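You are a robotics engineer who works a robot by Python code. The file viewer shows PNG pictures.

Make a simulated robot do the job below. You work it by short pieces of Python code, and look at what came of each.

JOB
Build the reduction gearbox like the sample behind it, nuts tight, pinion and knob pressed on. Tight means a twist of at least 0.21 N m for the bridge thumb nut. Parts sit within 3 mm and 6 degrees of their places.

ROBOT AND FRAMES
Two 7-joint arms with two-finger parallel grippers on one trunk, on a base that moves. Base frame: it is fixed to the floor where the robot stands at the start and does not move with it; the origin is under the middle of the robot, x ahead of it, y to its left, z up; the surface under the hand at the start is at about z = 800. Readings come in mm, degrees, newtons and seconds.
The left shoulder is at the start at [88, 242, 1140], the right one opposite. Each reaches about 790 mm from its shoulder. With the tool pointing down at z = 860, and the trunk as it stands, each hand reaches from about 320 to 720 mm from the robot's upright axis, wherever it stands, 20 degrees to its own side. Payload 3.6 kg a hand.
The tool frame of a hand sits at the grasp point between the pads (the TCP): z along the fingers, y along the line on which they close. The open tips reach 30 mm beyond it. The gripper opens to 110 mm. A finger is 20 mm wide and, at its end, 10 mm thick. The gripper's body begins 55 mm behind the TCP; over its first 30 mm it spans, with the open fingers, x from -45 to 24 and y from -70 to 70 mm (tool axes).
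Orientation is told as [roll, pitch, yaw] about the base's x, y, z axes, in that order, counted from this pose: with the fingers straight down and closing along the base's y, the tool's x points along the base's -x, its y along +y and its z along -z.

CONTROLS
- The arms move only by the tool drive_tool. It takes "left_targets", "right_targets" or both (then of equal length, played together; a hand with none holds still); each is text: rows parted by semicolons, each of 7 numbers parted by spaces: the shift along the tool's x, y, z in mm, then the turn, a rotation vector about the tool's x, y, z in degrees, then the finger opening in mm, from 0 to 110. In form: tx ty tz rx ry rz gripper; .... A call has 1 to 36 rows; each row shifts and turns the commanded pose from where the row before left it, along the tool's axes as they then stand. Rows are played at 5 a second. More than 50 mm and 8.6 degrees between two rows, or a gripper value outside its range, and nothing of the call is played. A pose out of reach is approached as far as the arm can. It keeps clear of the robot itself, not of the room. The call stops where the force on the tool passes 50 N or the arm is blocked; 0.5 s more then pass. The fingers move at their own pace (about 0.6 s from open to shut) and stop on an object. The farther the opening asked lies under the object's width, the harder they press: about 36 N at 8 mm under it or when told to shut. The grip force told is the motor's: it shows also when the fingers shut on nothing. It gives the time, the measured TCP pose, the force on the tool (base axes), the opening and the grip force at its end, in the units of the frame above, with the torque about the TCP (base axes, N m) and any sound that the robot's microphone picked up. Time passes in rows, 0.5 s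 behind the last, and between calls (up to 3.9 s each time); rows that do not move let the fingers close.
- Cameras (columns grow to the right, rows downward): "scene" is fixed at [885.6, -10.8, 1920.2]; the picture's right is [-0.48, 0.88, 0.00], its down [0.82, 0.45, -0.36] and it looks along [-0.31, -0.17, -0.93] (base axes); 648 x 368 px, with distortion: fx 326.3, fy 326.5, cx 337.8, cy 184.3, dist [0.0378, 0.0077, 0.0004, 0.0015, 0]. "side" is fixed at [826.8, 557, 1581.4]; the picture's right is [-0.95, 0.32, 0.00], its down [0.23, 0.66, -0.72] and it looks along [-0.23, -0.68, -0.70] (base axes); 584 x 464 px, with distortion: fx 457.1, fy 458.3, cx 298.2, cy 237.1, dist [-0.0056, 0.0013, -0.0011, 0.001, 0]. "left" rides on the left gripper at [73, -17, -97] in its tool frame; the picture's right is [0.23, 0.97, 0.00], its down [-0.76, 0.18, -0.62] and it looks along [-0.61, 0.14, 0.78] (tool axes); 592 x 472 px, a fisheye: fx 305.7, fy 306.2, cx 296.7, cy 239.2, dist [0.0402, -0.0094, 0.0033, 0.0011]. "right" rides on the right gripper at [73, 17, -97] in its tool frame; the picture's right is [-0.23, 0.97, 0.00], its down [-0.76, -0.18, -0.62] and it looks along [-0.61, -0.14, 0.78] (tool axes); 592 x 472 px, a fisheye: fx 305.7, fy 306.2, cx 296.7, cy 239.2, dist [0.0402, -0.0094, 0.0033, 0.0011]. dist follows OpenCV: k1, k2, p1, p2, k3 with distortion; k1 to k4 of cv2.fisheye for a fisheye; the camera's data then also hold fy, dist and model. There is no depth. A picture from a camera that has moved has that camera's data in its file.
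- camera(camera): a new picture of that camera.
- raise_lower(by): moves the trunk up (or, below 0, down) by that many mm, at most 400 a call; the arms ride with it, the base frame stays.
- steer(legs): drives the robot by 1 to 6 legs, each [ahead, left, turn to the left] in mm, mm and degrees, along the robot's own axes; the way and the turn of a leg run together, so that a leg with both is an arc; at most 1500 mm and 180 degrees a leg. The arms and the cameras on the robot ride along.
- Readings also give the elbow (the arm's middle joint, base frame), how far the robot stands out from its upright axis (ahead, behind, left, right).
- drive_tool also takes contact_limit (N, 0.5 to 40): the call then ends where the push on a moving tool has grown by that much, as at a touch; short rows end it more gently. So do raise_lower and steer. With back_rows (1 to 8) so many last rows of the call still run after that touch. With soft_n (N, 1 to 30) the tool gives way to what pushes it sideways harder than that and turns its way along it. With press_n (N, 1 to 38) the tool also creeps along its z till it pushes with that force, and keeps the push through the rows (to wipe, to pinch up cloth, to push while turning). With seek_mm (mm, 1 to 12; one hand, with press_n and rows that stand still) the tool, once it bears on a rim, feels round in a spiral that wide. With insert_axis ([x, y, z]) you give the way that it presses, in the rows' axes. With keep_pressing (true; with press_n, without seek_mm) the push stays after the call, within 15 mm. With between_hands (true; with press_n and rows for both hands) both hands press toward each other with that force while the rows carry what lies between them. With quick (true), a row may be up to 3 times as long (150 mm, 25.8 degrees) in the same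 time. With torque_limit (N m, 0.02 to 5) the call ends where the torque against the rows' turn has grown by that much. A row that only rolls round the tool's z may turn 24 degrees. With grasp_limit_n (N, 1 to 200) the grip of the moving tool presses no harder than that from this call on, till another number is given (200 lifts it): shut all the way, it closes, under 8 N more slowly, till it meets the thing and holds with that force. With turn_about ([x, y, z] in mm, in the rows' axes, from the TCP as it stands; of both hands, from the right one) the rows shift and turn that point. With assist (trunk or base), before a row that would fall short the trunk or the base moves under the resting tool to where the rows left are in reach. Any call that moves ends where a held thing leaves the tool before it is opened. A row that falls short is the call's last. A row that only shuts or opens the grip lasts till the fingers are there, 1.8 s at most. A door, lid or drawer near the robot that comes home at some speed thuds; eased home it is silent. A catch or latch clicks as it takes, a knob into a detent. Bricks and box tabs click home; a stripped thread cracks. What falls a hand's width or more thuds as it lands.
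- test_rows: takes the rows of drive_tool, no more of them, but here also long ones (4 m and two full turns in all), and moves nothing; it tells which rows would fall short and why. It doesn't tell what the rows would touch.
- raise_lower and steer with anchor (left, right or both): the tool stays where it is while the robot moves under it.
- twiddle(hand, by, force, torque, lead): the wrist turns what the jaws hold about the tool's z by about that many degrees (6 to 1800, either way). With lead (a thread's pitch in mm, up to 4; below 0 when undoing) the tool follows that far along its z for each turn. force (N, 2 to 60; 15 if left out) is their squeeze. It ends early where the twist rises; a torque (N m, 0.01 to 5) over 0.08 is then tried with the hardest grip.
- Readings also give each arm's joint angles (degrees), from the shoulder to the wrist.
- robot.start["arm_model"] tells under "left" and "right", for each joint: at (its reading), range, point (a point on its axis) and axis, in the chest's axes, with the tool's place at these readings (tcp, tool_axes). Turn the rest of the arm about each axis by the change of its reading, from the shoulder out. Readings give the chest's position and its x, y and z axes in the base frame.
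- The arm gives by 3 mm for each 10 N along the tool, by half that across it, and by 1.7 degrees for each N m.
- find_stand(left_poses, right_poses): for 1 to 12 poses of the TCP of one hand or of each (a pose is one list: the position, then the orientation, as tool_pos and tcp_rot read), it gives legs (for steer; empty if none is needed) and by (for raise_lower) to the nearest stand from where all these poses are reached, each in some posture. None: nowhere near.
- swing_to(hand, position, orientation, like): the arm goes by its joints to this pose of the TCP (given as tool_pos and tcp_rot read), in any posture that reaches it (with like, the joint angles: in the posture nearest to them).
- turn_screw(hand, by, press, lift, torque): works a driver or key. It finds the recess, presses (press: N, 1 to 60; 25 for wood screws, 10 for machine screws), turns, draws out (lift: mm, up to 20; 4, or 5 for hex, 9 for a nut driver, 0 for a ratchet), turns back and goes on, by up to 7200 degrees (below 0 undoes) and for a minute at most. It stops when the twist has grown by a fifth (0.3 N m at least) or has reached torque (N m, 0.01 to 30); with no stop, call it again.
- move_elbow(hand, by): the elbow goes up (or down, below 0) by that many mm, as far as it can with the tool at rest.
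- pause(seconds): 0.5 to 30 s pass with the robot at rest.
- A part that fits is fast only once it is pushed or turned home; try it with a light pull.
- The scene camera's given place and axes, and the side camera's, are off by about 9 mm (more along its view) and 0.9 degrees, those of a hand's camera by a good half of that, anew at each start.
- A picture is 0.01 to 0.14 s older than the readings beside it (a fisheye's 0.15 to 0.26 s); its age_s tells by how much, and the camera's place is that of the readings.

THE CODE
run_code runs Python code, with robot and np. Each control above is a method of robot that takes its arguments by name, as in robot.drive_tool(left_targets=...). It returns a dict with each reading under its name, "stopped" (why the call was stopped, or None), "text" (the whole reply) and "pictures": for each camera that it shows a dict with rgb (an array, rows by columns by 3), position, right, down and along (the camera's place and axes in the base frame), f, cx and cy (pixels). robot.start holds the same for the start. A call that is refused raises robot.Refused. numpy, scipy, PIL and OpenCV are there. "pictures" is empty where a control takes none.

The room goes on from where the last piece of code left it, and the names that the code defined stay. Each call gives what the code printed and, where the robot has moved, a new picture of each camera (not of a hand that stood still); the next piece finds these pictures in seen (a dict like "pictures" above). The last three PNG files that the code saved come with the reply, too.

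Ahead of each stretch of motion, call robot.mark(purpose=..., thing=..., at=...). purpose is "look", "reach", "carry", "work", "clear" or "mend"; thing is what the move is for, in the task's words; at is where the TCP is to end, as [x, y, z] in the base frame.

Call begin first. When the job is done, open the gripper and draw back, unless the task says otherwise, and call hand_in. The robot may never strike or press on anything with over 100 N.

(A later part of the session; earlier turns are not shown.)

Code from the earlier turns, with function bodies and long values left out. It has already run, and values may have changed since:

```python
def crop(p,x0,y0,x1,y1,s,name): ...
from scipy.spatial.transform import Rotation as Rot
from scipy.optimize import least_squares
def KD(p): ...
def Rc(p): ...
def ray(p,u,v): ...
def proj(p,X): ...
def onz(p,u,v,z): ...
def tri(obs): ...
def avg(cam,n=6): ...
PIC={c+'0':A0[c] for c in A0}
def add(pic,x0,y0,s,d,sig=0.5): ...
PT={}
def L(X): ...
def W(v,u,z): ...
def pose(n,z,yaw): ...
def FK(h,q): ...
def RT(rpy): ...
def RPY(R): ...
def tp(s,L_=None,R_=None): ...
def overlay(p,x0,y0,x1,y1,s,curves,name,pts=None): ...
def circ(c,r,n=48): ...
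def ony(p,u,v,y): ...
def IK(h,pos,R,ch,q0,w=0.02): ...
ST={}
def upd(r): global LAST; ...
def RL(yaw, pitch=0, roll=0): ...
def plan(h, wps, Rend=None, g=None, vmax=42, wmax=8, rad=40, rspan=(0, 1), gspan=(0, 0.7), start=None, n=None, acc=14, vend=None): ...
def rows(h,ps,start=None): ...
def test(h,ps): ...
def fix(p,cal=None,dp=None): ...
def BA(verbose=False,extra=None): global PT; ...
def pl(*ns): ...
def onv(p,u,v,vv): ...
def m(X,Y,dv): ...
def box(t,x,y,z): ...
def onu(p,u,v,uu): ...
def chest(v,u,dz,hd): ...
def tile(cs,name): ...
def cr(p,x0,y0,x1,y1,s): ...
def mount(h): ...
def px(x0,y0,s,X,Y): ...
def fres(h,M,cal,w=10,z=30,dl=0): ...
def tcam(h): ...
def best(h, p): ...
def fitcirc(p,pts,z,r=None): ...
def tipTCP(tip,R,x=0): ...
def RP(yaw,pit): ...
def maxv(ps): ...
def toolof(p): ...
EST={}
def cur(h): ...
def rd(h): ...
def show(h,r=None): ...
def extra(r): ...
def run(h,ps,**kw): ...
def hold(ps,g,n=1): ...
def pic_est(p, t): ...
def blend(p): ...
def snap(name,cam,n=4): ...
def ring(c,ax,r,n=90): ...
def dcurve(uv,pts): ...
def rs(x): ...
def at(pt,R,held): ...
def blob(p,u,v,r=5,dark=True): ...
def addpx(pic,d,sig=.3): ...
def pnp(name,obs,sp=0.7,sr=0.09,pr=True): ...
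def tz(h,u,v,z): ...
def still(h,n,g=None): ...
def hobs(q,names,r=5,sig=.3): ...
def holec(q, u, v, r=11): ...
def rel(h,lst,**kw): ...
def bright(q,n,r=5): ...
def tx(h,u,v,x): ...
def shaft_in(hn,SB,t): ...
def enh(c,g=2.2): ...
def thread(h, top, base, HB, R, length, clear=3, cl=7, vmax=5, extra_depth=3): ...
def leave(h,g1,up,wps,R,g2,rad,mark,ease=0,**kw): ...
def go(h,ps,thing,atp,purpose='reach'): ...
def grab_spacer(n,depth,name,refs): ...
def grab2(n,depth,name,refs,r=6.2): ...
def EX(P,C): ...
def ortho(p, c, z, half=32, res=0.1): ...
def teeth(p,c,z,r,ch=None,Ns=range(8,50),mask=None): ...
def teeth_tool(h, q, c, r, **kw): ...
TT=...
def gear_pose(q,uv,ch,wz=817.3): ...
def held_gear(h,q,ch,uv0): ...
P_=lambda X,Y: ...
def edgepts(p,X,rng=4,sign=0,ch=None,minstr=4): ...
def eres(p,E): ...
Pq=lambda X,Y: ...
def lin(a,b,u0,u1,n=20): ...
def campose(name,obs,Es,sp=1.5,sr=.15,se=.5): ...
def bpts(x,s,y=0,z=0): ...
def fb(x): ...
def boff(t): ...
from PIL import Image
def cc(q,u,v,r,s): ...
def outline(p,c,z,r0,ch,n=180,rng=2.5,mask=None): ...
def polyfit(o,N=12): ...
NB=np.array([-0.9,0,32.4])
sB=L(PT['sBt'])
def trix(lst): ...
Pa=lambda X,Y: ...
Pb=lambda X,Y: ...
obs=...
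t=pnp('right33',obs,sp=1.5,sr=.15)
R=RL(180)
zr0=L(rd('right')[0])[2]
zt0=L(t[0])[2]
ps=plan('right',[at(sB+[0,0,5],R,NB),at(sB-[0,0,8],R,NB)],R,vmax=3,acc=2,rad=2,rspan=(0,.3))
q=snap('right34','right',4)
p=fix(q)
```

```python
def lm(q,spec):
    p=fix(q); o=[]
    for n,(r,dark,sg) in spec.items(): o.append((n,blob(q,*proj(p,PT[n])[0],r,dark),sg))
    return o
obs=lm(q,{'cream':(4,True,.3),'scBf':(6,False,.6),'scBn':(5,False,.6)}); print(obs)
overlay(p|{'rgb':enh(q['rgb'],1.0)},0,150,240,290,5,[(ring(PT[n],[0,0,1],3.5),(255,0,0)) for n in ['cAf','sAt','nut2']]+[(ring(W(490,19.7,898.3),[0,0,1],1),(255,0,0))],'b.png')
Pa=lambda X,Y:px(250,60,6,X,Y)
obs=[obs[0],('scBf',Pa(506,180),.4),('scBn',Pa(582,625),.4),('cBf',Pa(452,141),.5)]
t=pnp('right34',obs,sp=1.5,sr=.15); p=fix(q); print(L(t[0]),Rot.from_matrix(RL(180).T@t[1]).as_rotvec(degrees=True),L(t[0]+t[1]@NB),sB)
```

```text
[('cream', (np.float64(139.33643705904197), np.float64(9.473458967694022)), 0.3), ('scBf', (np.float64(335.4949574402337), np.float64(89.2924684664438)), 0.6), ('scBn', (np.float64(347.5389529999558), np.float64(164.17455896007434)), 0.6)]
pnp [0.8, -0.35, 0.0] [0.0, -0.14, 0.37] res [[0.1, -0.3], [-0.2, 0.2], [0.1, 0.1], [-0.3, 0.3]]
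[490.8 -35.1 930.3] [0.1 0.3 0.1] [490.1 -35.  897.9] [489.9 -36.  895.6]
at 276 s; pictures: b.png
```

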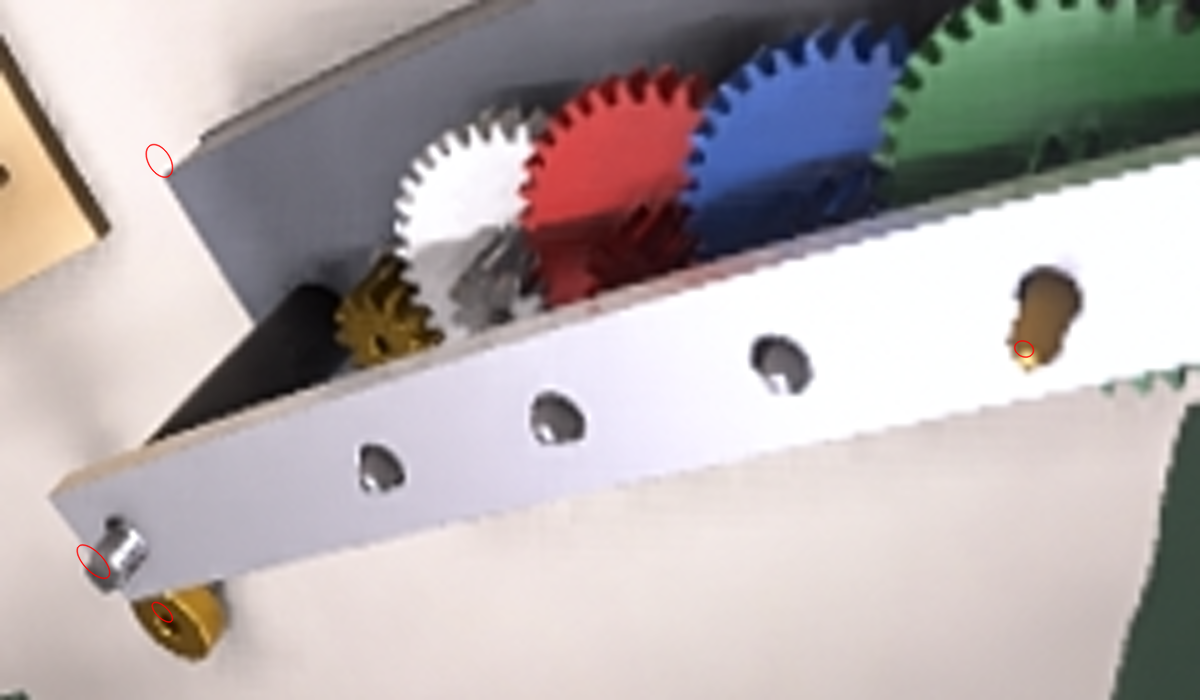

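```python
TT['T4']=W(490,19.7,898.3)
obs+= [('cAf',Pb(167,176),.5),('sAt',Pb(101,573),.5),('nut2',Pb(168,627),.5),(TT['T4'],Pb(1025,358),.4)]
t=pnp('right34',obs,sp=1.5,sr=.2); p=fix(q); print(L(t[0]),Rot.from_matrix(RL(180).T@t[1]).as_rotvec(degrees=True),np.round(L(t[0]+t[1]@NB),2).tolist(),np.round(sB,2).tolist())
```

```text
pnp [0.25, -0.57, 0.05] [0.12, -0.25, 0.41] res [[0.1, -0.1], [-0.2, 0.1], [0.2, 0.1], [-0.4, 0.2], [-0.7, -0.3], [-0.1, 0.4], [0.3, -0.6], [0.2, -0.0]]
[490.5 -35.2 930.2] [0.2 0.4 0.2] [489.88, -35.06, 897.81] [489.87, -36.04, 895.64]
at 276 s; pictures: none, as the robot has not moved
```

```python
robot.mark(purpose='work',thing='bridge thumb nut',at=W(*at(sB-[0,0,2],R,NB)).tolist())
zr0=L(rd('right')[0])[2]
r=run('right',still('right',3),press_n=6,seek_mm=2)
print('sank',zr0-L(rd('right')[0])[2]); print(r['text'][-500:])
q=snap('right35','right',4); p=fix(q)
overlay(p|{'rgb':enh(q['rgb'],1.1)},250,60,380,250,6,[(ring(PT[n],[0,0,1],3),(255,0,0)) for n in ['scBf','scBn']],'a.png')
overlay(p|{'rgb':enh(q['rgb'],1.0)},0,150,240,290,5,[],'b.png')
```

```text
right t 283.2 L [489.2, -35.9, 926.0] est [489.2, -35.9, 926.0] rot [0.3, -0.2, 179.9] F [-2.6, -1.2, 1.3] T [0.01, 0.02, -0.03] open 26.8 gf 36.1 q [107, 28, -91, 125, -121, 108, 63] stop stopped in row 3 (right hand): it sank and bears again, or is held from two sides; the commanded pose is now the measured one
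  >> ['the right tool went since the first touch: [-1.0, -1.0, -4.2]', 'stopped in row 3 (right hand): it sank and bears again, or is held from two sides; the commanded pose is now the measured one']
sank 4.899999999999977
ow a turn about the tool's z of: [140.0, -240.0]
the right tool went since the first touch: [-1.0, -1.0, -4.2]
trunk travel left (down, up): [-221.0, 542.0]
robot x, y, heading: [108.7, -11.9, -23.9]
stands out: [484.0, 319.0, 608.0, 418.0]
chest position: [186.8, -44.8, 1107.4]
chest axes: [[0.8918, -0.3913, -0.2272], [0.4018, 0.9157, -0.0001], [0.2081, -0.0912, 0.9739]]
stopped in row 3 (right hand): it sank and bears again, or is held from two sides; the commanded pose is now the measured one
at 283 s; pictures: scene, right, side, a.png, b.png
```

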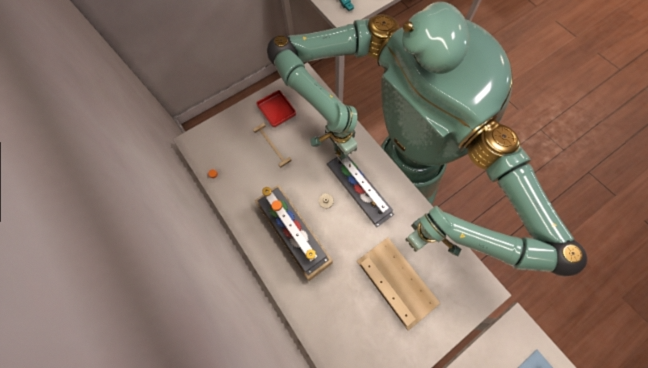

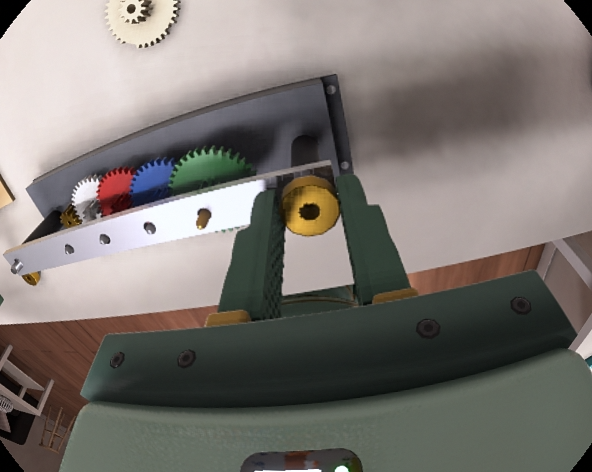

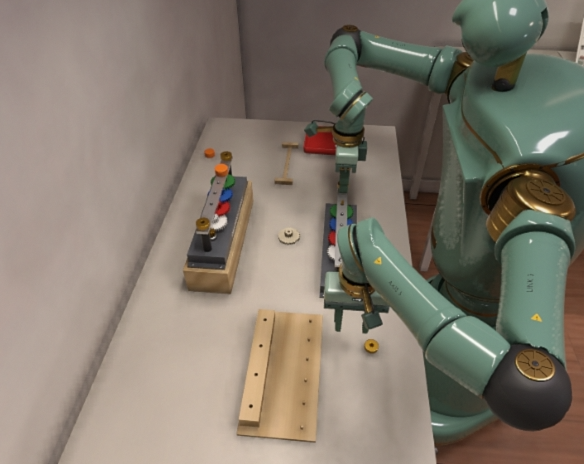

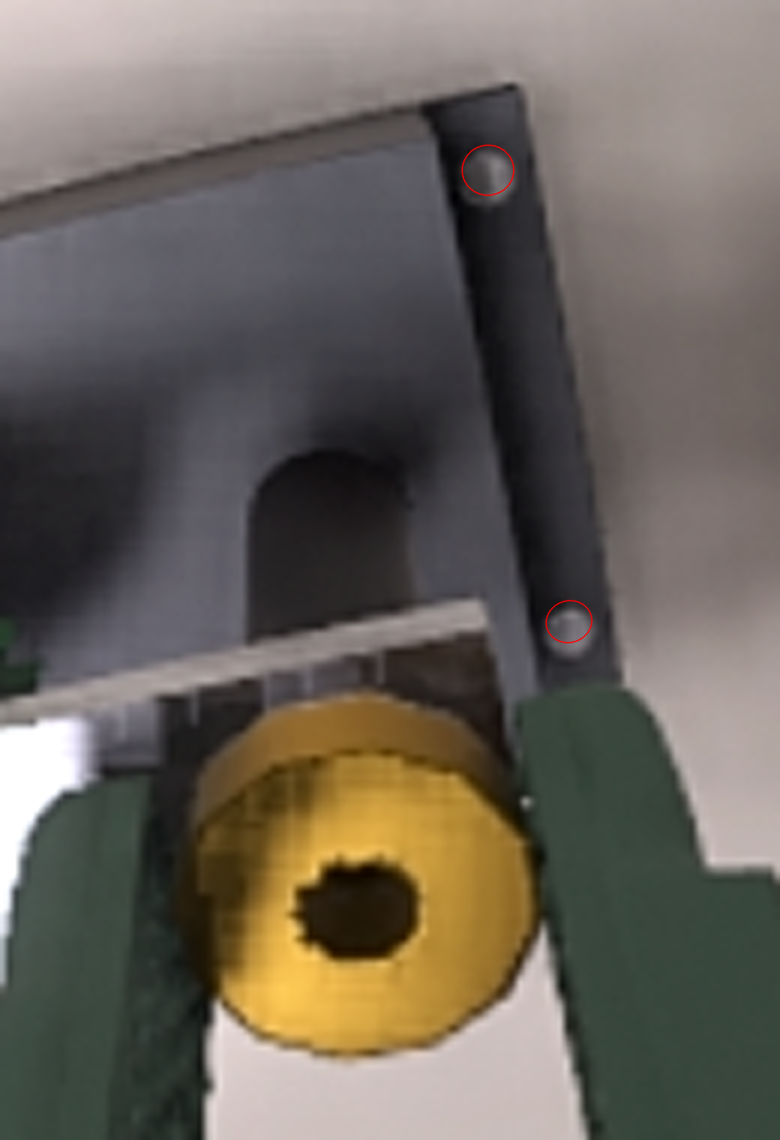

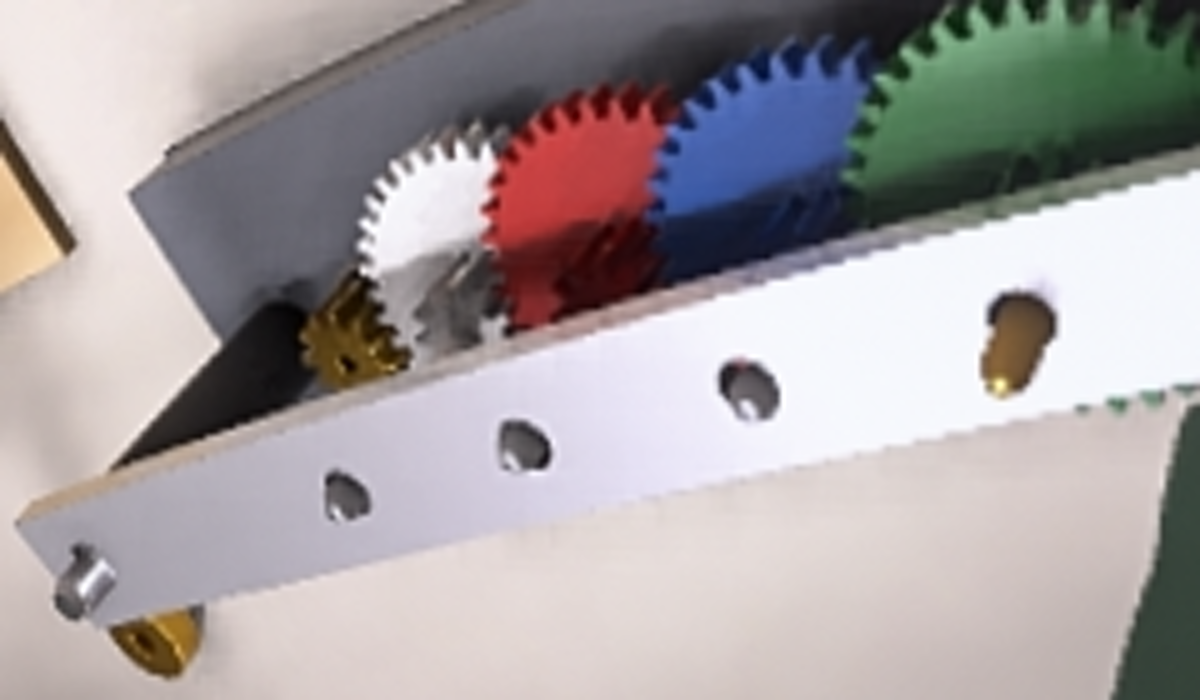

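```python
obs=[('cream',blob(q,131,9,4),.3),('scBf',Pa(487,178),.4),('scBn',Pa(568,632),.4),('cBf',Pa(435,137),.5),('cAf',Pb(129,192),.5),('sAt',Pb(68,603),.5),('nut2',Pb(146,643),.5),(TT['T4'],Pb(1000,385),.4)]
t=pnp('right35',obs,sp=1.5,sr=.2); p=fix(q); print(L(t[0]),Rot.from_matrix(RL(180).T@t[1]).as_rotvec(degrees=True),np.round(L(t[0]+t[1]@NB),2).tolist(),np.round(sB,2).tolist())
uv=holec(q,309.5,211.6,14); print(uv,np.round(tz('right',*uv,21.3),2))
print('stud in tool',np.round(t[1].T@(PT['sBt']-t[0]),2))
r=rel('right',[[0,0,0,0,0,a,0] for a in (12,22,22,22,14,6)],press_n=4,torque_limit=.15,turn_about=[-0.9,0,32])
print(r['text'])
```

```text
pnp [0.25, -0.01, -1.09] [0.12, 0.02, 0.07] res [[0.3, -0.1], [0.0, -0.1], [0.1, -0.3], [-0.6, 0.4], [-0.2, 0.1], [0.2, 0.2], [0.0, -0.1], [-0.1, 0.2]]
[490.2 -36.1 925.3] [-0.4 -0.2  0.2] [489.15, -36.34, 892.9] [489.87, -36.04, 895.64]
(309.249755859375, 211.322265625) [-0.7 -0.1 21.3]
stud in tool [-0.2 -0.3 29.6]
right t 284.9 L [491.6, -34.4, 925.2] est [491.6, -34.4, 925.2] rot [0.1, 0.1, 81.8] F [1.8, 4.4, 3.7] T [0.02, 0.04, 0.03] open 26.8 gf 36.0 q [94, 27, -79, 125, -136, 125, 152] stop None
t: 284.9
left_tool_pos: [569.5, 127.9, 893.8]
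left_tcp_rot: [0.2, 0.0, -114.1]
left_wrist_force: [-0.4, -0.3, -0.5]
left_torque: [-0.02, -0.01, 0.0]
left_opening: 39.2
left_grasp_force: 0.0
left_joint angles: [111.1, 78.7, -103.2, 138.0, 119.0, -102.8, 0.9]
left_elbow: [503.7, 406.6, 1111.5]
right_tool_pos: [434.7, -232.1, 925.2]
right_tcp_rot: [0.1, 0.1, 57.7]
right_wrist_force: [3.5, 3.3, 3.7]
right_torque: [0.04, 0.03, 0.03]
right_opening: 26.8
right_grasp_force: 36.0
right_joint angles: [94.5, 27.1, -78.9, 125.0, -135.7, 124.8, 151.9]
right_elbow: [322.3, -495.5, 1064.2]
right joints allow a turn about the tool's z of: [40.0, -340.0]
trunk travel left (down, up): [-221.0, 542.0]
robot x, y, heading: [108.6, -11.9, -23.9]
stands out: [461.0, 319.0, 609.0, 420.0]
chest position: [186.7, -43.7, 1107.9]
chest axes: [[0.8917, -0.3914, -0.2274], [0.4018, 0.9157, -0.0007], [0.2085, -0.0907, 0.9738]]
at 285 s; pictures: scene, right, side
```

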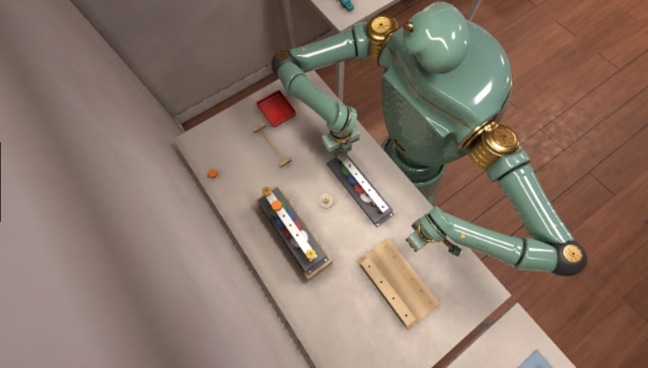

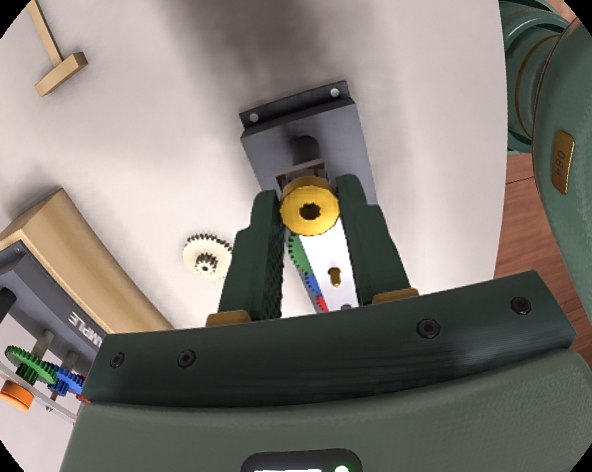

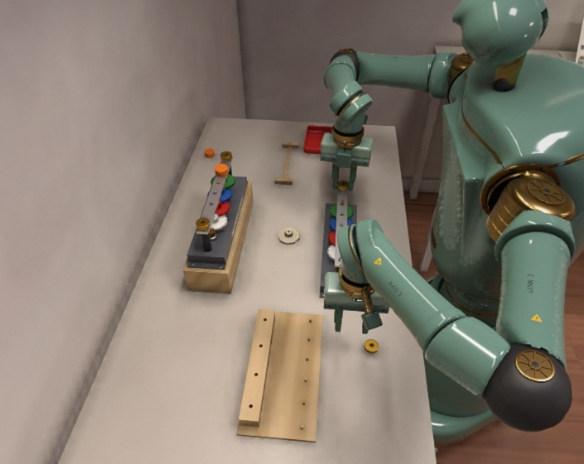

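```python
q=snap('right36','right',4); p=fix(q)
overlay(p|{'rgb':enh(q['rgb'],1.1)},220,70,380,300,5,[(ring(PT[n],[0,0,1],3),(255,0,0)) for n in ['scBf','scBn']],'a.png')
print(blob(q,205,268,4),proj(p,PT['cream']))
```

```text
(np.float64(204.59849032989814), np.float64(268.2852142284451)) [[213.8 270.4]]
at 285 s; pictures: a.png
```

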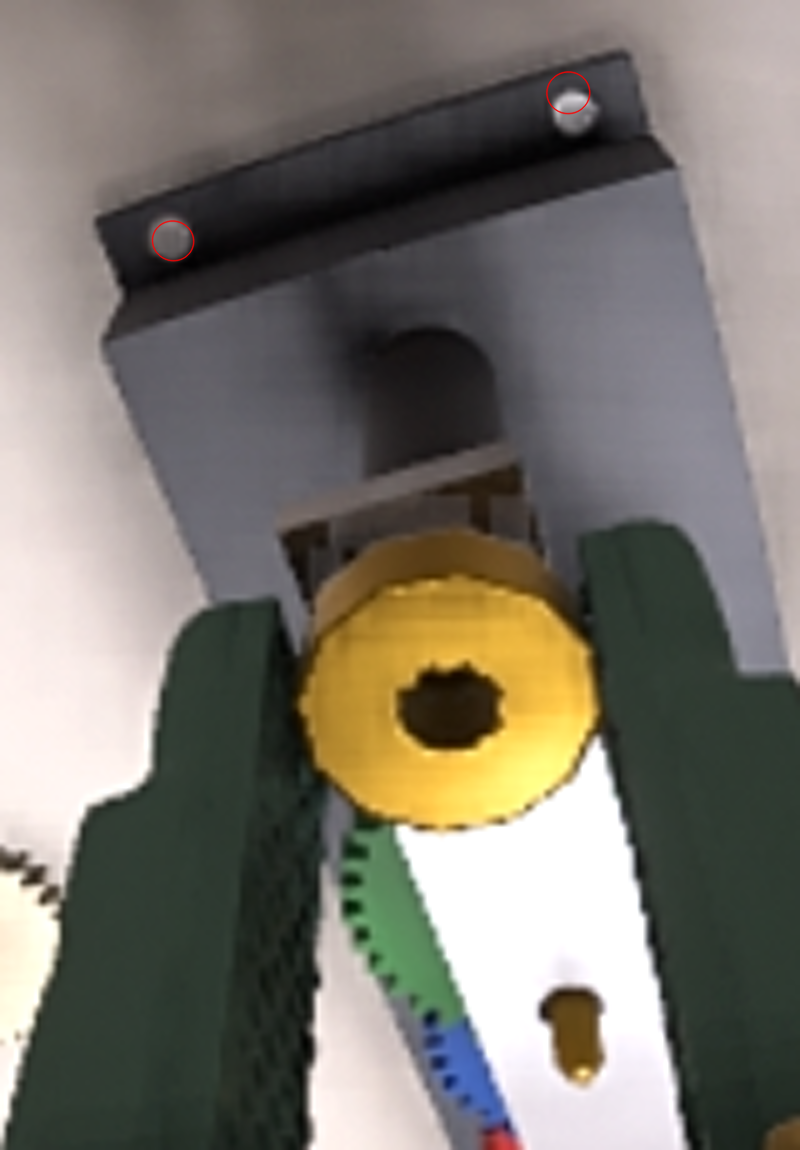

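```python
Pa=lambda X,Y:px(220,70,5,X,Y)
obs=[('cream',blob(q,205,268,4),.3),('scBf',Pa(169,238),.4),('scBn',Pa(574,113),.4),('cBf',Pa(104,343),.5),('cBn',Pa(679,166),.5),(TT['T4'],Pa(581,1073),.4)]
t=pnp('right36',obs,sp=4,sr=2); p=fix(q); print(L(t[0]),Rot.from_matrix(RL(82).T@t[1]).as_rotvec(degrees=True),np.round(L(t[0]+t[1]@NB),2).tolist(),q.get('age_s'))
uv=holec(q,309.5,211.6,14); print(uv,np.round(tz('right',*uv,21.3),2))
print('stud in tool',np.round(t[1].T@(PT['sBt']-t[0]),2))
```

```text
pnp [2.04, -0.3, -0.47] [0.4, 1.79, -2.78] res [[0.0, 0.0], [0.3, -0.1], [0.2, -0.3], [-0.3, 0.0], [-0.5, 0.4], [0.0, 0.0]]
[489.7 -35.2 924.8] [ 0.1  0.5 -3.1] [489.77, -34.64, 892.35] 0.219
(309.73773193359375, 211.18690490722656) [-0.7  0.1 21.3]
stud in tool [ 0.5 -0.2 29.1]
at 285 s; pictures: none, as the robot has not moved
```

```python
robot.mark(purpose='work',thing='bridge thumb nut',at=W(sB[0],sB[1],920).tolist())
rel('right',[[0,0,-1.2,0,0,0,35]]+[[0,0,dz,0,0,-a,35] for a,dz in ((14,-.6),(23,-.6),(23,0),(23,0),(15,0))],turn_about=[-0.9,0,32])
r=upd(robot.twiddle(hand='right',by=1800,force=15,torque=0.3,lead=1.25)); EST.pop('right',None); show('right'); print(r['text'])
```

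```text
right t 286.5 L [490.6, -36.4, 926.5] est [490.6, -36.4, 926.5] rot [0.5, -0.1, 180.1] F [-0.6, 0.8, -0.1] T [-0.01, 0.04, -0.01] open 35.0 gf 0.1 q [108, 28, -92, 125, -121, 108, 63] stop None
right t 353.1 L [490.6, -35.9, 924.3] est [490.6, -35.9, 924.3] rot [0.6, 1.5, 59.0] F [0.4, 0.2, -0.7] T [-0.01, 0.01, 0.0] open 41.5 gf 0.1 q [94, 26, -78, 124, -136, 127, 173] stop None
t: 353.1
left_tool_pos: [569.2, 127.4, 893.9]
left_tcp_rot: [0.2, 0.0, -114.1]
left_wrist_force: [-0.8, -0.8, -0.6]
left_mean force: [-0.22, 0.17, -0.18]
left_torque: [0.03, 0.01, -0.01]
left_opening: 39.2
left_grasp_force: 0.0
left_joint angles: [111.1, 78.7, -103.2, 138.0, 119.0, -102.8, 0.9]
left_elbow: [503.7, 406.6, 1111.5]
right_tool_pos: [433.2, -233.1, 924.3]
right_tcp_rot: [0.6, 1.5, 34.9]
right_wrist_force: [0.4, 0.0, -0.7]
right_mean force: [-0.51, 0.21, 0.17]
right_torque: [-0.01, 0.01, 0.0]
right_opening: 41.5
right_grasp_force: 0.1
right_joint angles: [93.8, 26.5, -78.4, 124.1, -136.5, 126.8, 173.2]
right_elbow: [328.0, -494.6, 1063.2]
trunk travel left (down, up): [-221.0, 542.0]
robot x, y, heading: [108.6, -11.9, -23.9]
stands out: [463.0, 319.0, 608.0, 418.0]
chest position: [186.4, -44.2, 1107.9]
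chest axes: [[0.8917, -0.3913, -0.2274], [0.4018, 0.9157, -0.0001], [0.2083, -0.0913, 0.9738]]
fingers rolled: 1200.0
strokes: 8
at 353 s; pictures: scene, right, side
```

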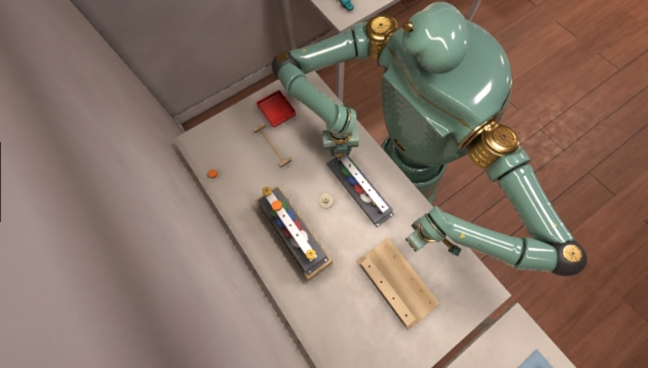

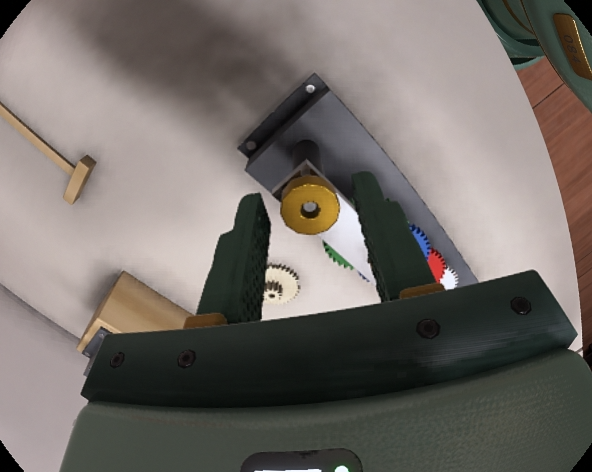

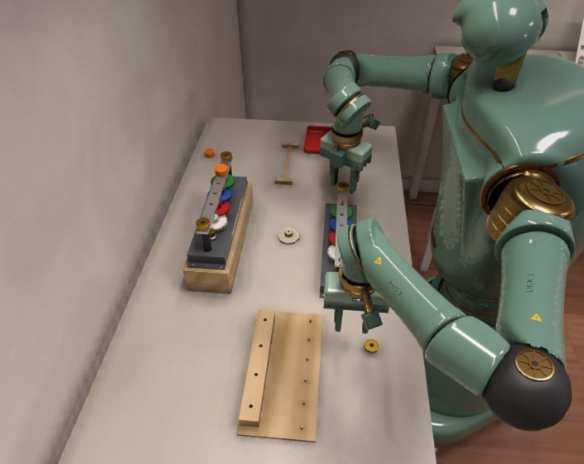

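```python
print({k:v for k,v in r.items() if k not in ST or k in('stopped',)} if False else [k for k in r], r['stopped'])
q=snap('right37','right',4); p=fix(q)
overlay(p|{'rgb':enh(q['rgb'],1.1)},220,60,380,310,5,[(ring(PT[n],[0,0,1],3),(255,0,0)) for n in ['scBf','scBn','cBf','cBn','cream']],'a.png')
```

```text
['stopped', 'text', 't', 'left_tool_pos', 'left_tcp_rot', 'left_wrist_force', 'left_mean force', 'left_torque', 'left_opening', 'left_grasp_force', 'left_joint angles', 'left_elbow', 'right_tool_pos', 'right_tcp_rot', 'right_wrist_force', 'right_mean force', 'right_torque', 'right_opening', 'right_grasp_force', 'right_joint angles', 'right_elbow', 'trunk travel left (down, up)', 'robot x, y, heading', 'stands out', 'chest position', 'chest axes', 'fingers rolled', 'strokes', 'pictures'] None
at 353 s; pictures: a.png
```

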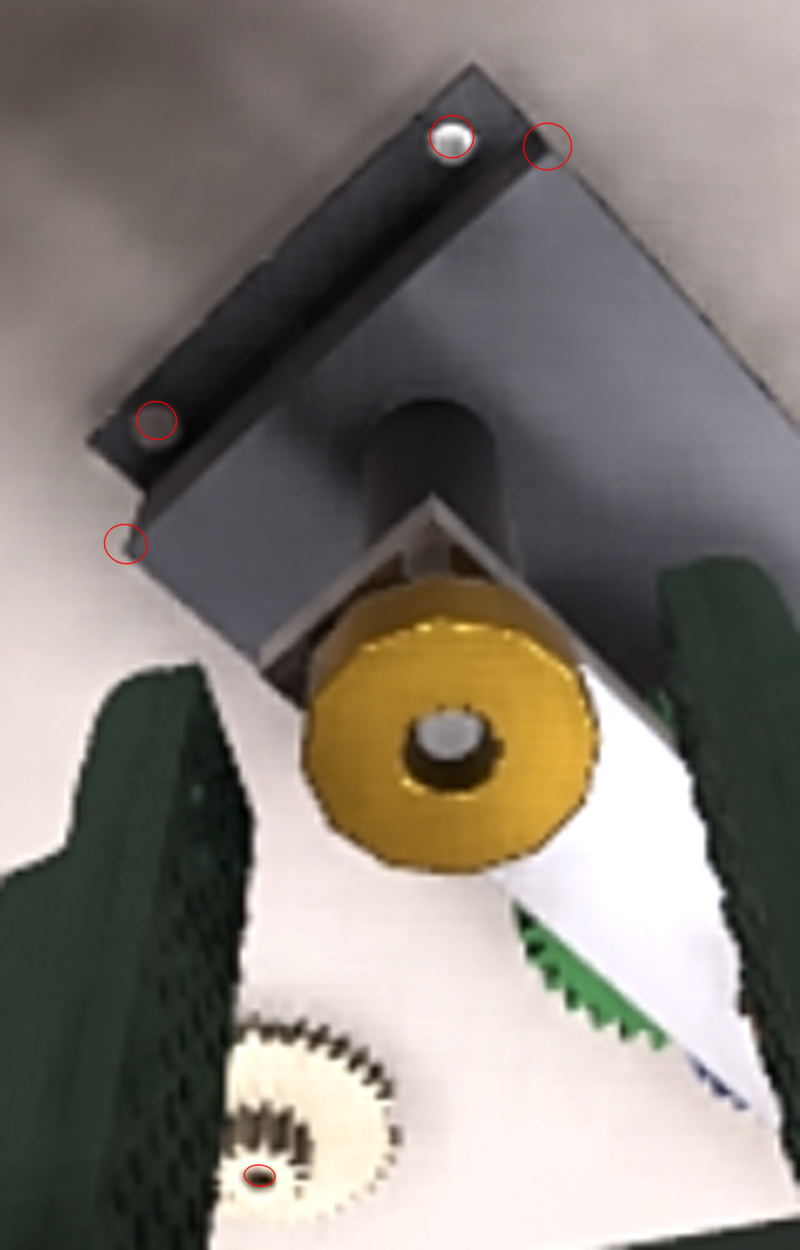

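```python
Pa=lambda X,Y:px(220,60,5,X,Y)
obs=[('cream',Pa(260,1178),.3),('scBf',Pa(155,425),.4),('scBn',Pa(452,142),.4),('cBf',Pa(124,553),.5),('cBn',Pa(551,151),.5)]
t=pnp('right37',obs,sp=1.5,sr=.3); p=fix(q); print(L(t[0]),Rot.from_matrix(RL(59).T@t[1]).as_rotvec(degrees=True))
def zon(p,uv,axis):
    zs=np.linspace(870,930,601); d=[np.linalg.norm(proj(p,W(axis[0],axis[1],z))[0]-np.array(uv)) for z in zs]; k=int(np.argmin(d)); return round(zs[k],1),round(d[k],2)
print('nut top',zon(p,Pa(451,751),sB),'stud top',zon(p,Pa(448,728),sB))
print('before',zon(fix(PIC['right35']),(309.25,211.3),sB),zon(fix(PIC['right36']),(309.7,211.2),sB))
print('stud in tool',np.round(t[1].T@(PT['sBt']-t[0]),2))
overlay(p|{'rgb':enh(q['rgb'],1.1)},265,150,355,250,10,[(ring(PT['sBt'],[0,0,1],3),(255,0,0)),(ring(W(sB[0],sB[1],900),[0,0,1],13.5),(0,255,0)),(ring(W(sB[0],sB[1],900),[0,0,1],4.3),(0,255,0))],'a.png')
```

```text
pnp [-0.56, -0.93, -0.85] [-0.12, 0.03, 0.03] res [[-0.1, 0.2], [0.2, 0.1], [0.0, -0.1], [0.3, -0.6], [-0.5, 0.2]]
[489.9 -36.6 923.6] [-0.6  1.3  0.1]
nut top (np.float64(900.6), np.float64(0.24)) stud top (np.float64(896.5), np.float64(0.06))
before (np.float64(904.7), np.float64(0.45)) (np.float64(905.3), np.float64(1.27))
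stud in tool [-1.1  0.  27.9]
at 353 s; pictures: a.png
```

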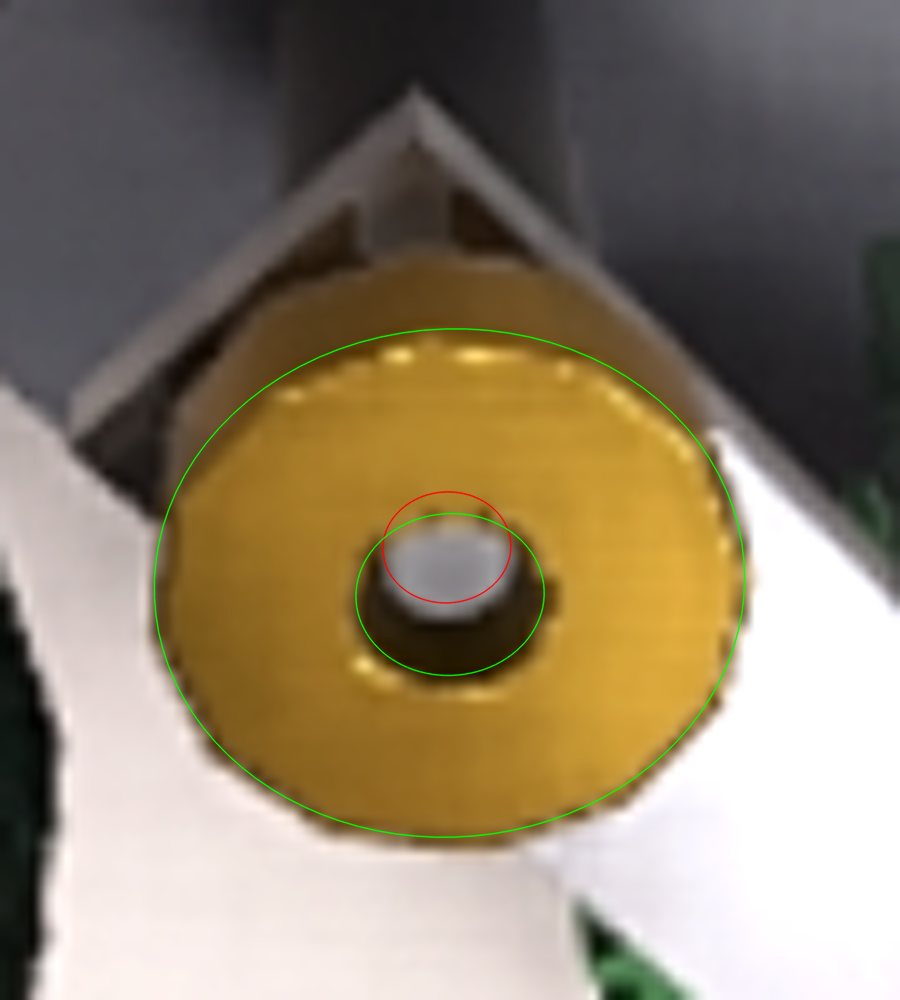

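```python
r=rel('right',[[0,0,0,0,0,-a,38] for a in (14,23,23,23,23,23,23,14)])
q=snap('right38','right',4); p=fix(q)
print([l for l in r['text'].split('\n') if 'allow' in l])
overlay(p|{'rgb':enh(q['rgb'],1.1)},0,0,592,330,2,[(ring(PT[n],[0,0,1],3),(255,0,0)) for n in ['scBf','scBn','cBf','cBn','cream','sBt']],'a.png')
```

```text
right t 355.1 L [490.4, -37.8, 924.2] est [490.4, -37.8, 924.2] rot [-0.5, -1.6, -135.0] F [0.2, 0.5, 0.3] T [-0.05, -0.02, 0.02] open 37.9 gf 0.1 q [113, 28, -98, 124, -114, 100, 20] stop None
["right joints allow a turn about the tool's z of: [180.0, -190.0]"]
at 355 s; pictures: scene, right, side, a.png
```

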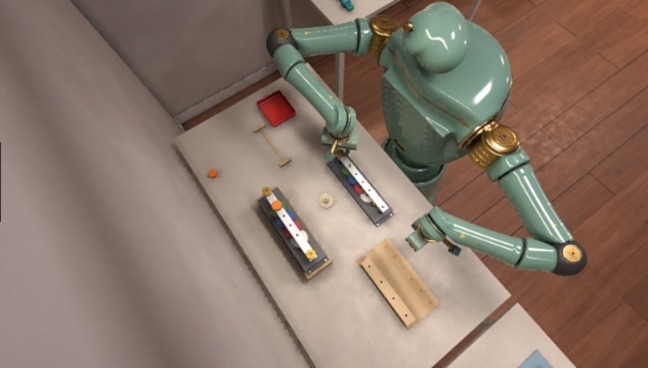

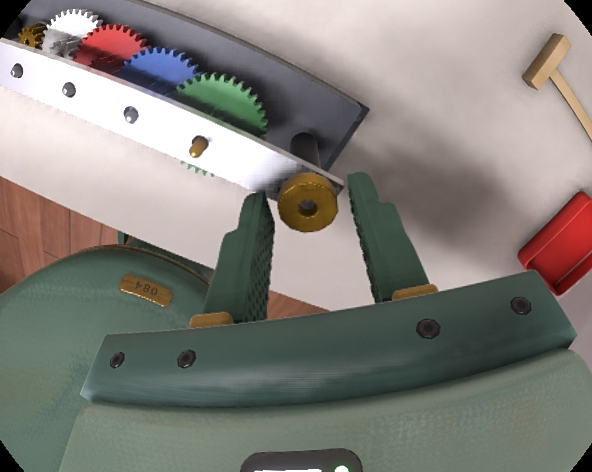

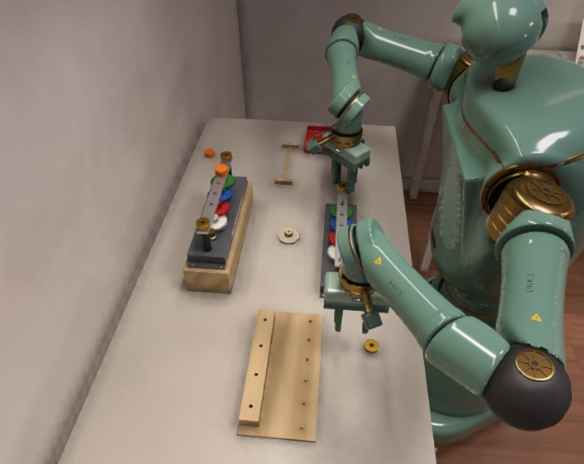

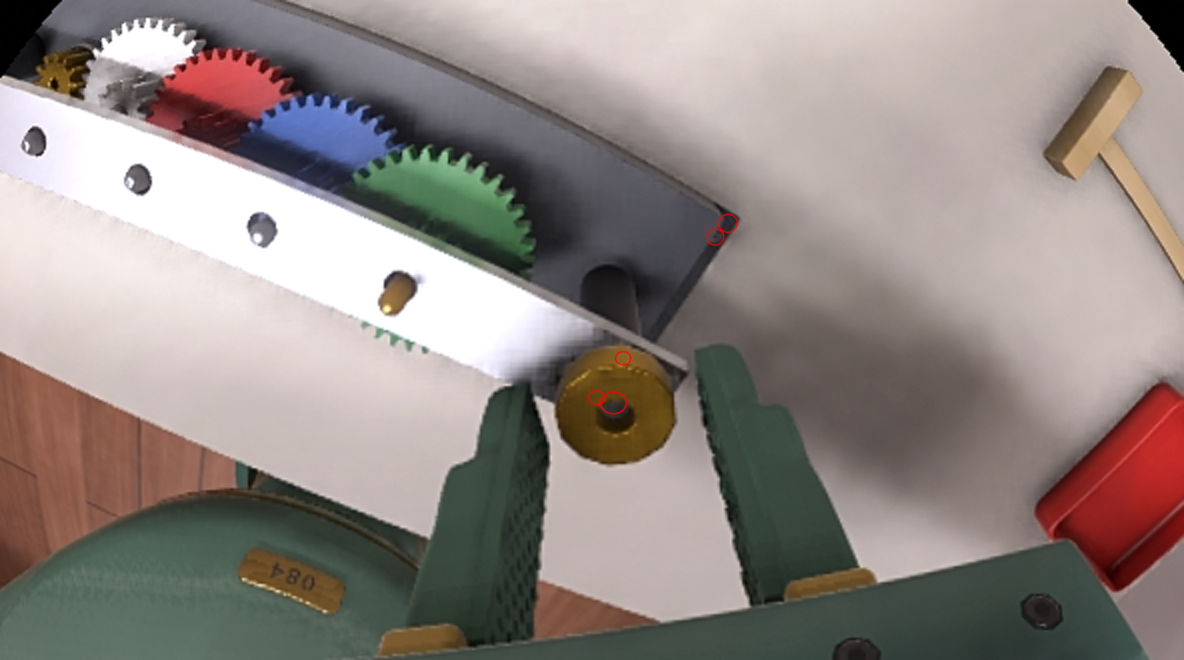

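```python
uv=holec(q,307.5,207.5,13); t=pnp('right38',[(W(sB[0],sB[1],900.6),uv,.4),(TT['T4'],(194.2,154.2),.5),('cBf',(361.5,108),.8)],sp=1,sr=.15); print(uv,L(t[0]))
EST['right']=t
run('right',[(W(sB[0],sB[1],922.3),RL(225),35)]*2)
r=upd(robot.twiddle(hand='right',by=1200,force=15,torque=0.3,lead=1.25)); EST.pop('right',None); show('right'); print(r['text'][r['text'].find('right_tool_pos'):], r['stopped'])
```

```text
pnp [0.57, 0.63, -0.28] [-0.09, -0.05, 0.84] res [[-0.4, 0.4], [0.2, -4.8], [0.8, 3.1]]
(307.1194152832031, 207.71331787109375) [490.9 -36.4 923.5]
right t 355.9 L [488.9, -36.7, 922.8] est [489.9, -36.0, 922.3] rot [-0.5, 0.6, -134.2] F [0.2, -0.5, 0.3] T [-0.01, 0.05, 0.0] open 35.1 gf 0.1 q [113, 28, -98, 126, -115, 98, 21] stop None
right t 416.1 L [490.2, -36.1, 923.8] est [490.2, -36.1, 923.8] rot [-0.5, 0.2, 163.2] F [0.2, 0.2, 1.0] T [-0.02, 0.02, -0.02] open 42.0 gf 0.0 q [106, 28, -90, 126, -123, 108, 80] stop the twist at the wrist rose to the torque asked for
right_tool_pos: [432.7, -233.1, 923.8]
right_tcp_rot: [-0.5, 0.2, 139.1]
right_wrist_force: [0.3, 0.1, 1.0]
right_mean force: [0.18, -0.55, 0.0]
right_torque: [-0.01, 0.03, -0.02]
right_opening: 42.0
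right_grasp_force: 0.0
right_joint angles: [105.5, 28.4, -90.1, 125.6, -122.7, 108.2, 79.6]
right_elbow: [322.0, -505.3, 1116.2]
trunk travel left (down, up): [-221.0, 542.0]
robot x, y, heading: [108.6, -11.9, -23.9]
stands out: [475.0, 319.0, 608.0, 421.0]
chest position: [186.6, -44.7, 1108.4]
chest axes: [[0.8917, -0.3913, -0.2274], [0.4018, 0.9157, -0.0001], [0.2083, -0.0913, 0.9738]]
fingers rolled: 776.0
strokes: 7
stopped: the twist at the wrist rose to the torque asked for the twist at the wrist rose to the torque asked for
at 416 s; pictures: scene, right, side
```

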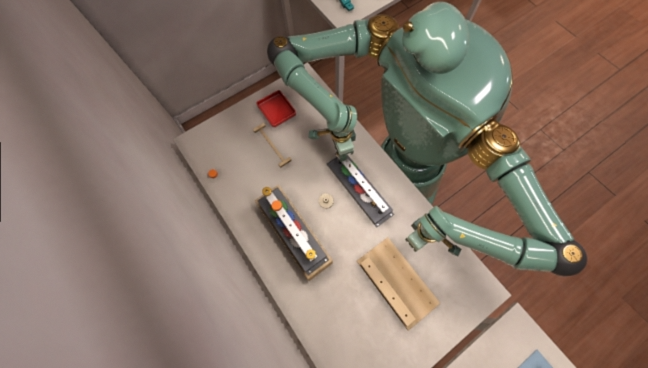

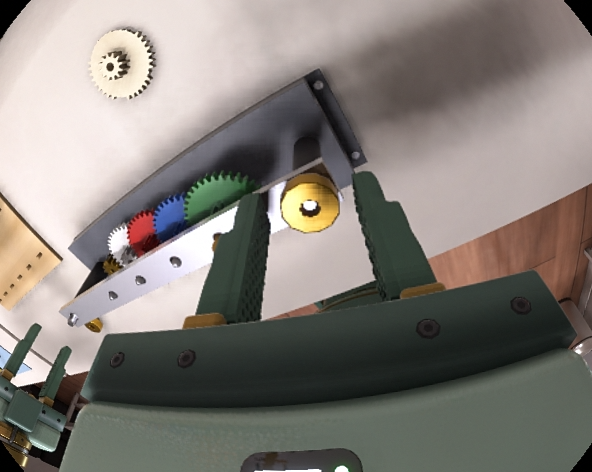

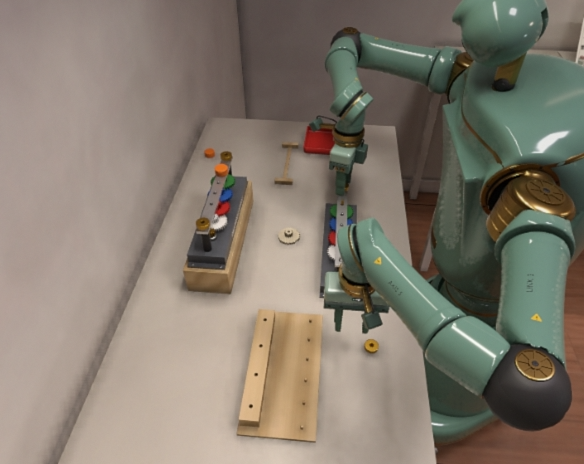

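```python
q=snap('right39','right',4); p=fix(q)
overlay(p|{'rgb':enh(q['rgb'],1.0)},260,55,380,250,6,[(ring(PT[n],[0,0,1],3),(255,0,0)) for n in ['scBf','scBn','cBf']],'a.png')
overlay(p|{'rgb':enh(q['rgb'],1.0)},40,190,240,350,5,[(ring(PT[n],[0,0,1],3),(255,0,0)) for n in ['sAt','cAf','nut2']],'b.png')
print(blob(q,110,67,4),proj(p,PT['cream']))
```

```text
(np.float64(109.71702674798156), np.float64(66.5024208494456)) [[110.9  65.4]]
at 416 s; pictures: a.png, b.png
```

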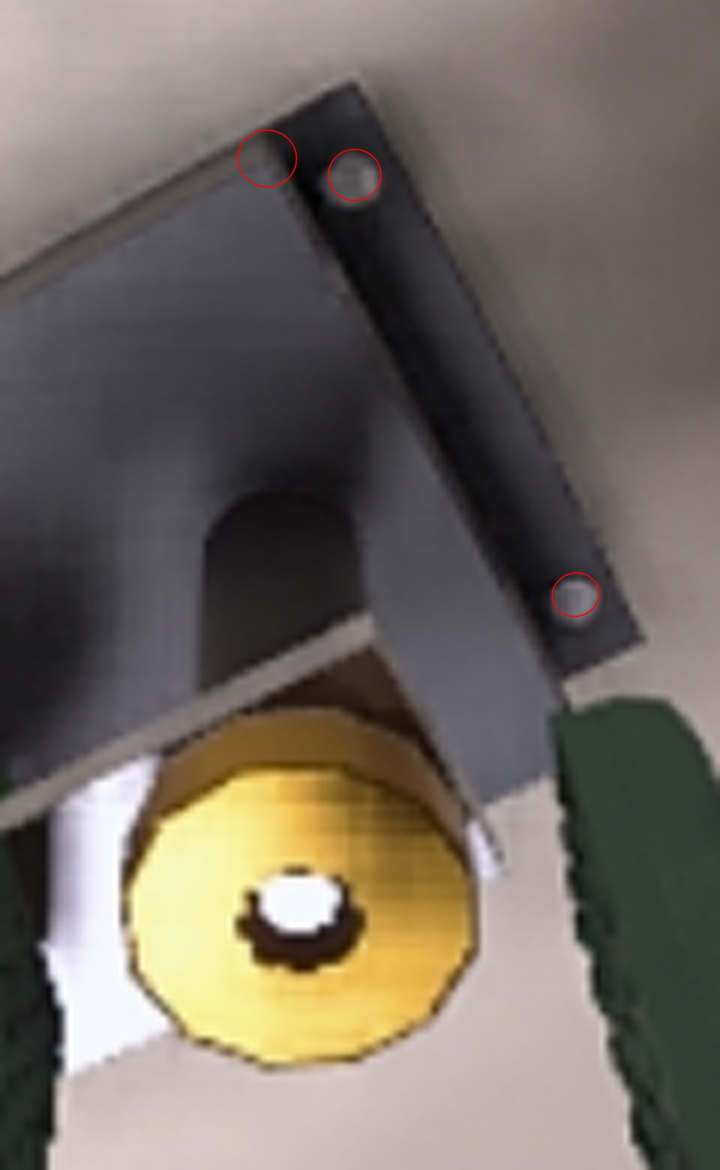

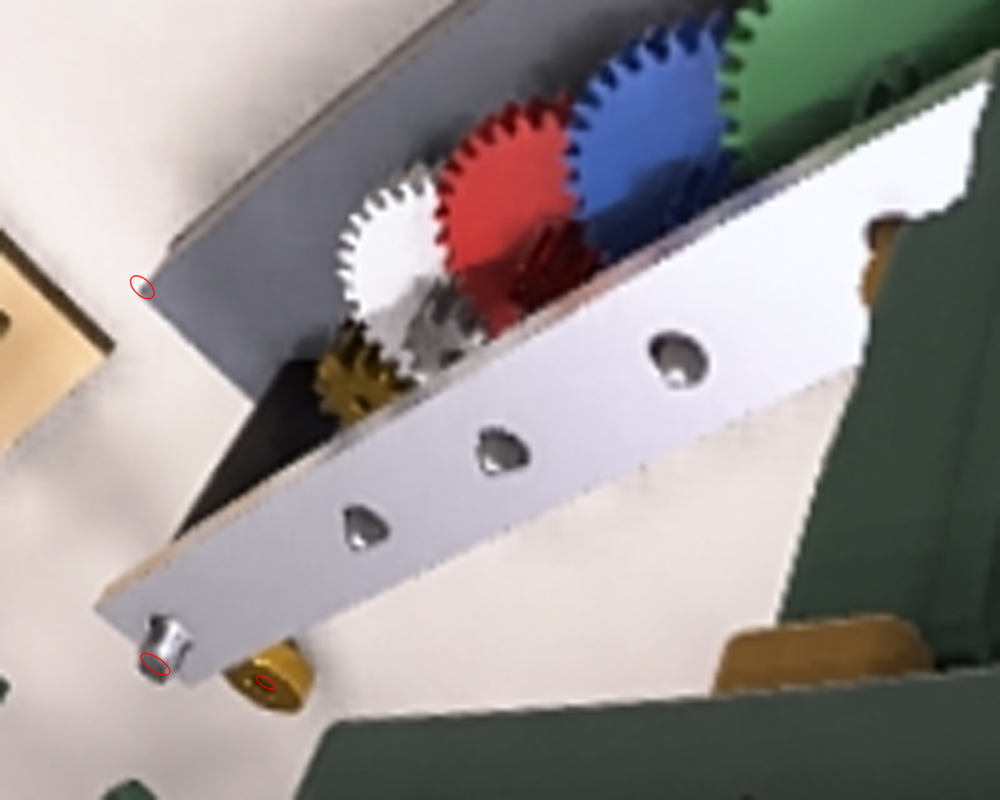

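```python
Pa=lambda X,Y:px(260,55,6,X,Y); Pb=lambda X,Y:px(40,190,5,X,Y)
obs=[('cream',blob(q,110,67,4),.3),('scBf',Pa(350,181),.4),('scBn',Pa(575,602),.4),('cBf',Pa(272,160),.7),('cAf',Pb(140,292),.6),('sAt',Pb(154,670),.6),('nut2',Pb(262,690),.6)]
t=pnp('right39',obs,sp=1.5,sr=.2); p=fix(q); print(L(t[0]))
print('nut top',zon(p,Pa(300,918),sB))
# knob from the three right-hand pictures
A=np.hstack([cc(PIC['right22'],149,199,32,7),cc(PIC['right23'],111,200,32,7)]); Image.fromarray(A).save('a.png')
print([ (n,np.round(L(PT[n]),1).tolist()) for n in PT if 'kn' in n])
```

```text
pnp [0.22, -0.21, -1.03] [0.06, 0.03, 0.05] res [[0.1, -0.0], [0.4, -0.1], [-0.1, -0.2], [-1.3, 0.7], [-0.2, 0.3], [-0.3, 0.3], [0.4, -0.5]]
[490.4 -36.3 923.1]
nut top (np.float64(898.8), np.float64(0.2))
[('Sknob', [769.6, 19.6, 973.0]), ('knob', [885.2, -275.5, 813.4])]
at 416 s; pictures: a.png
```

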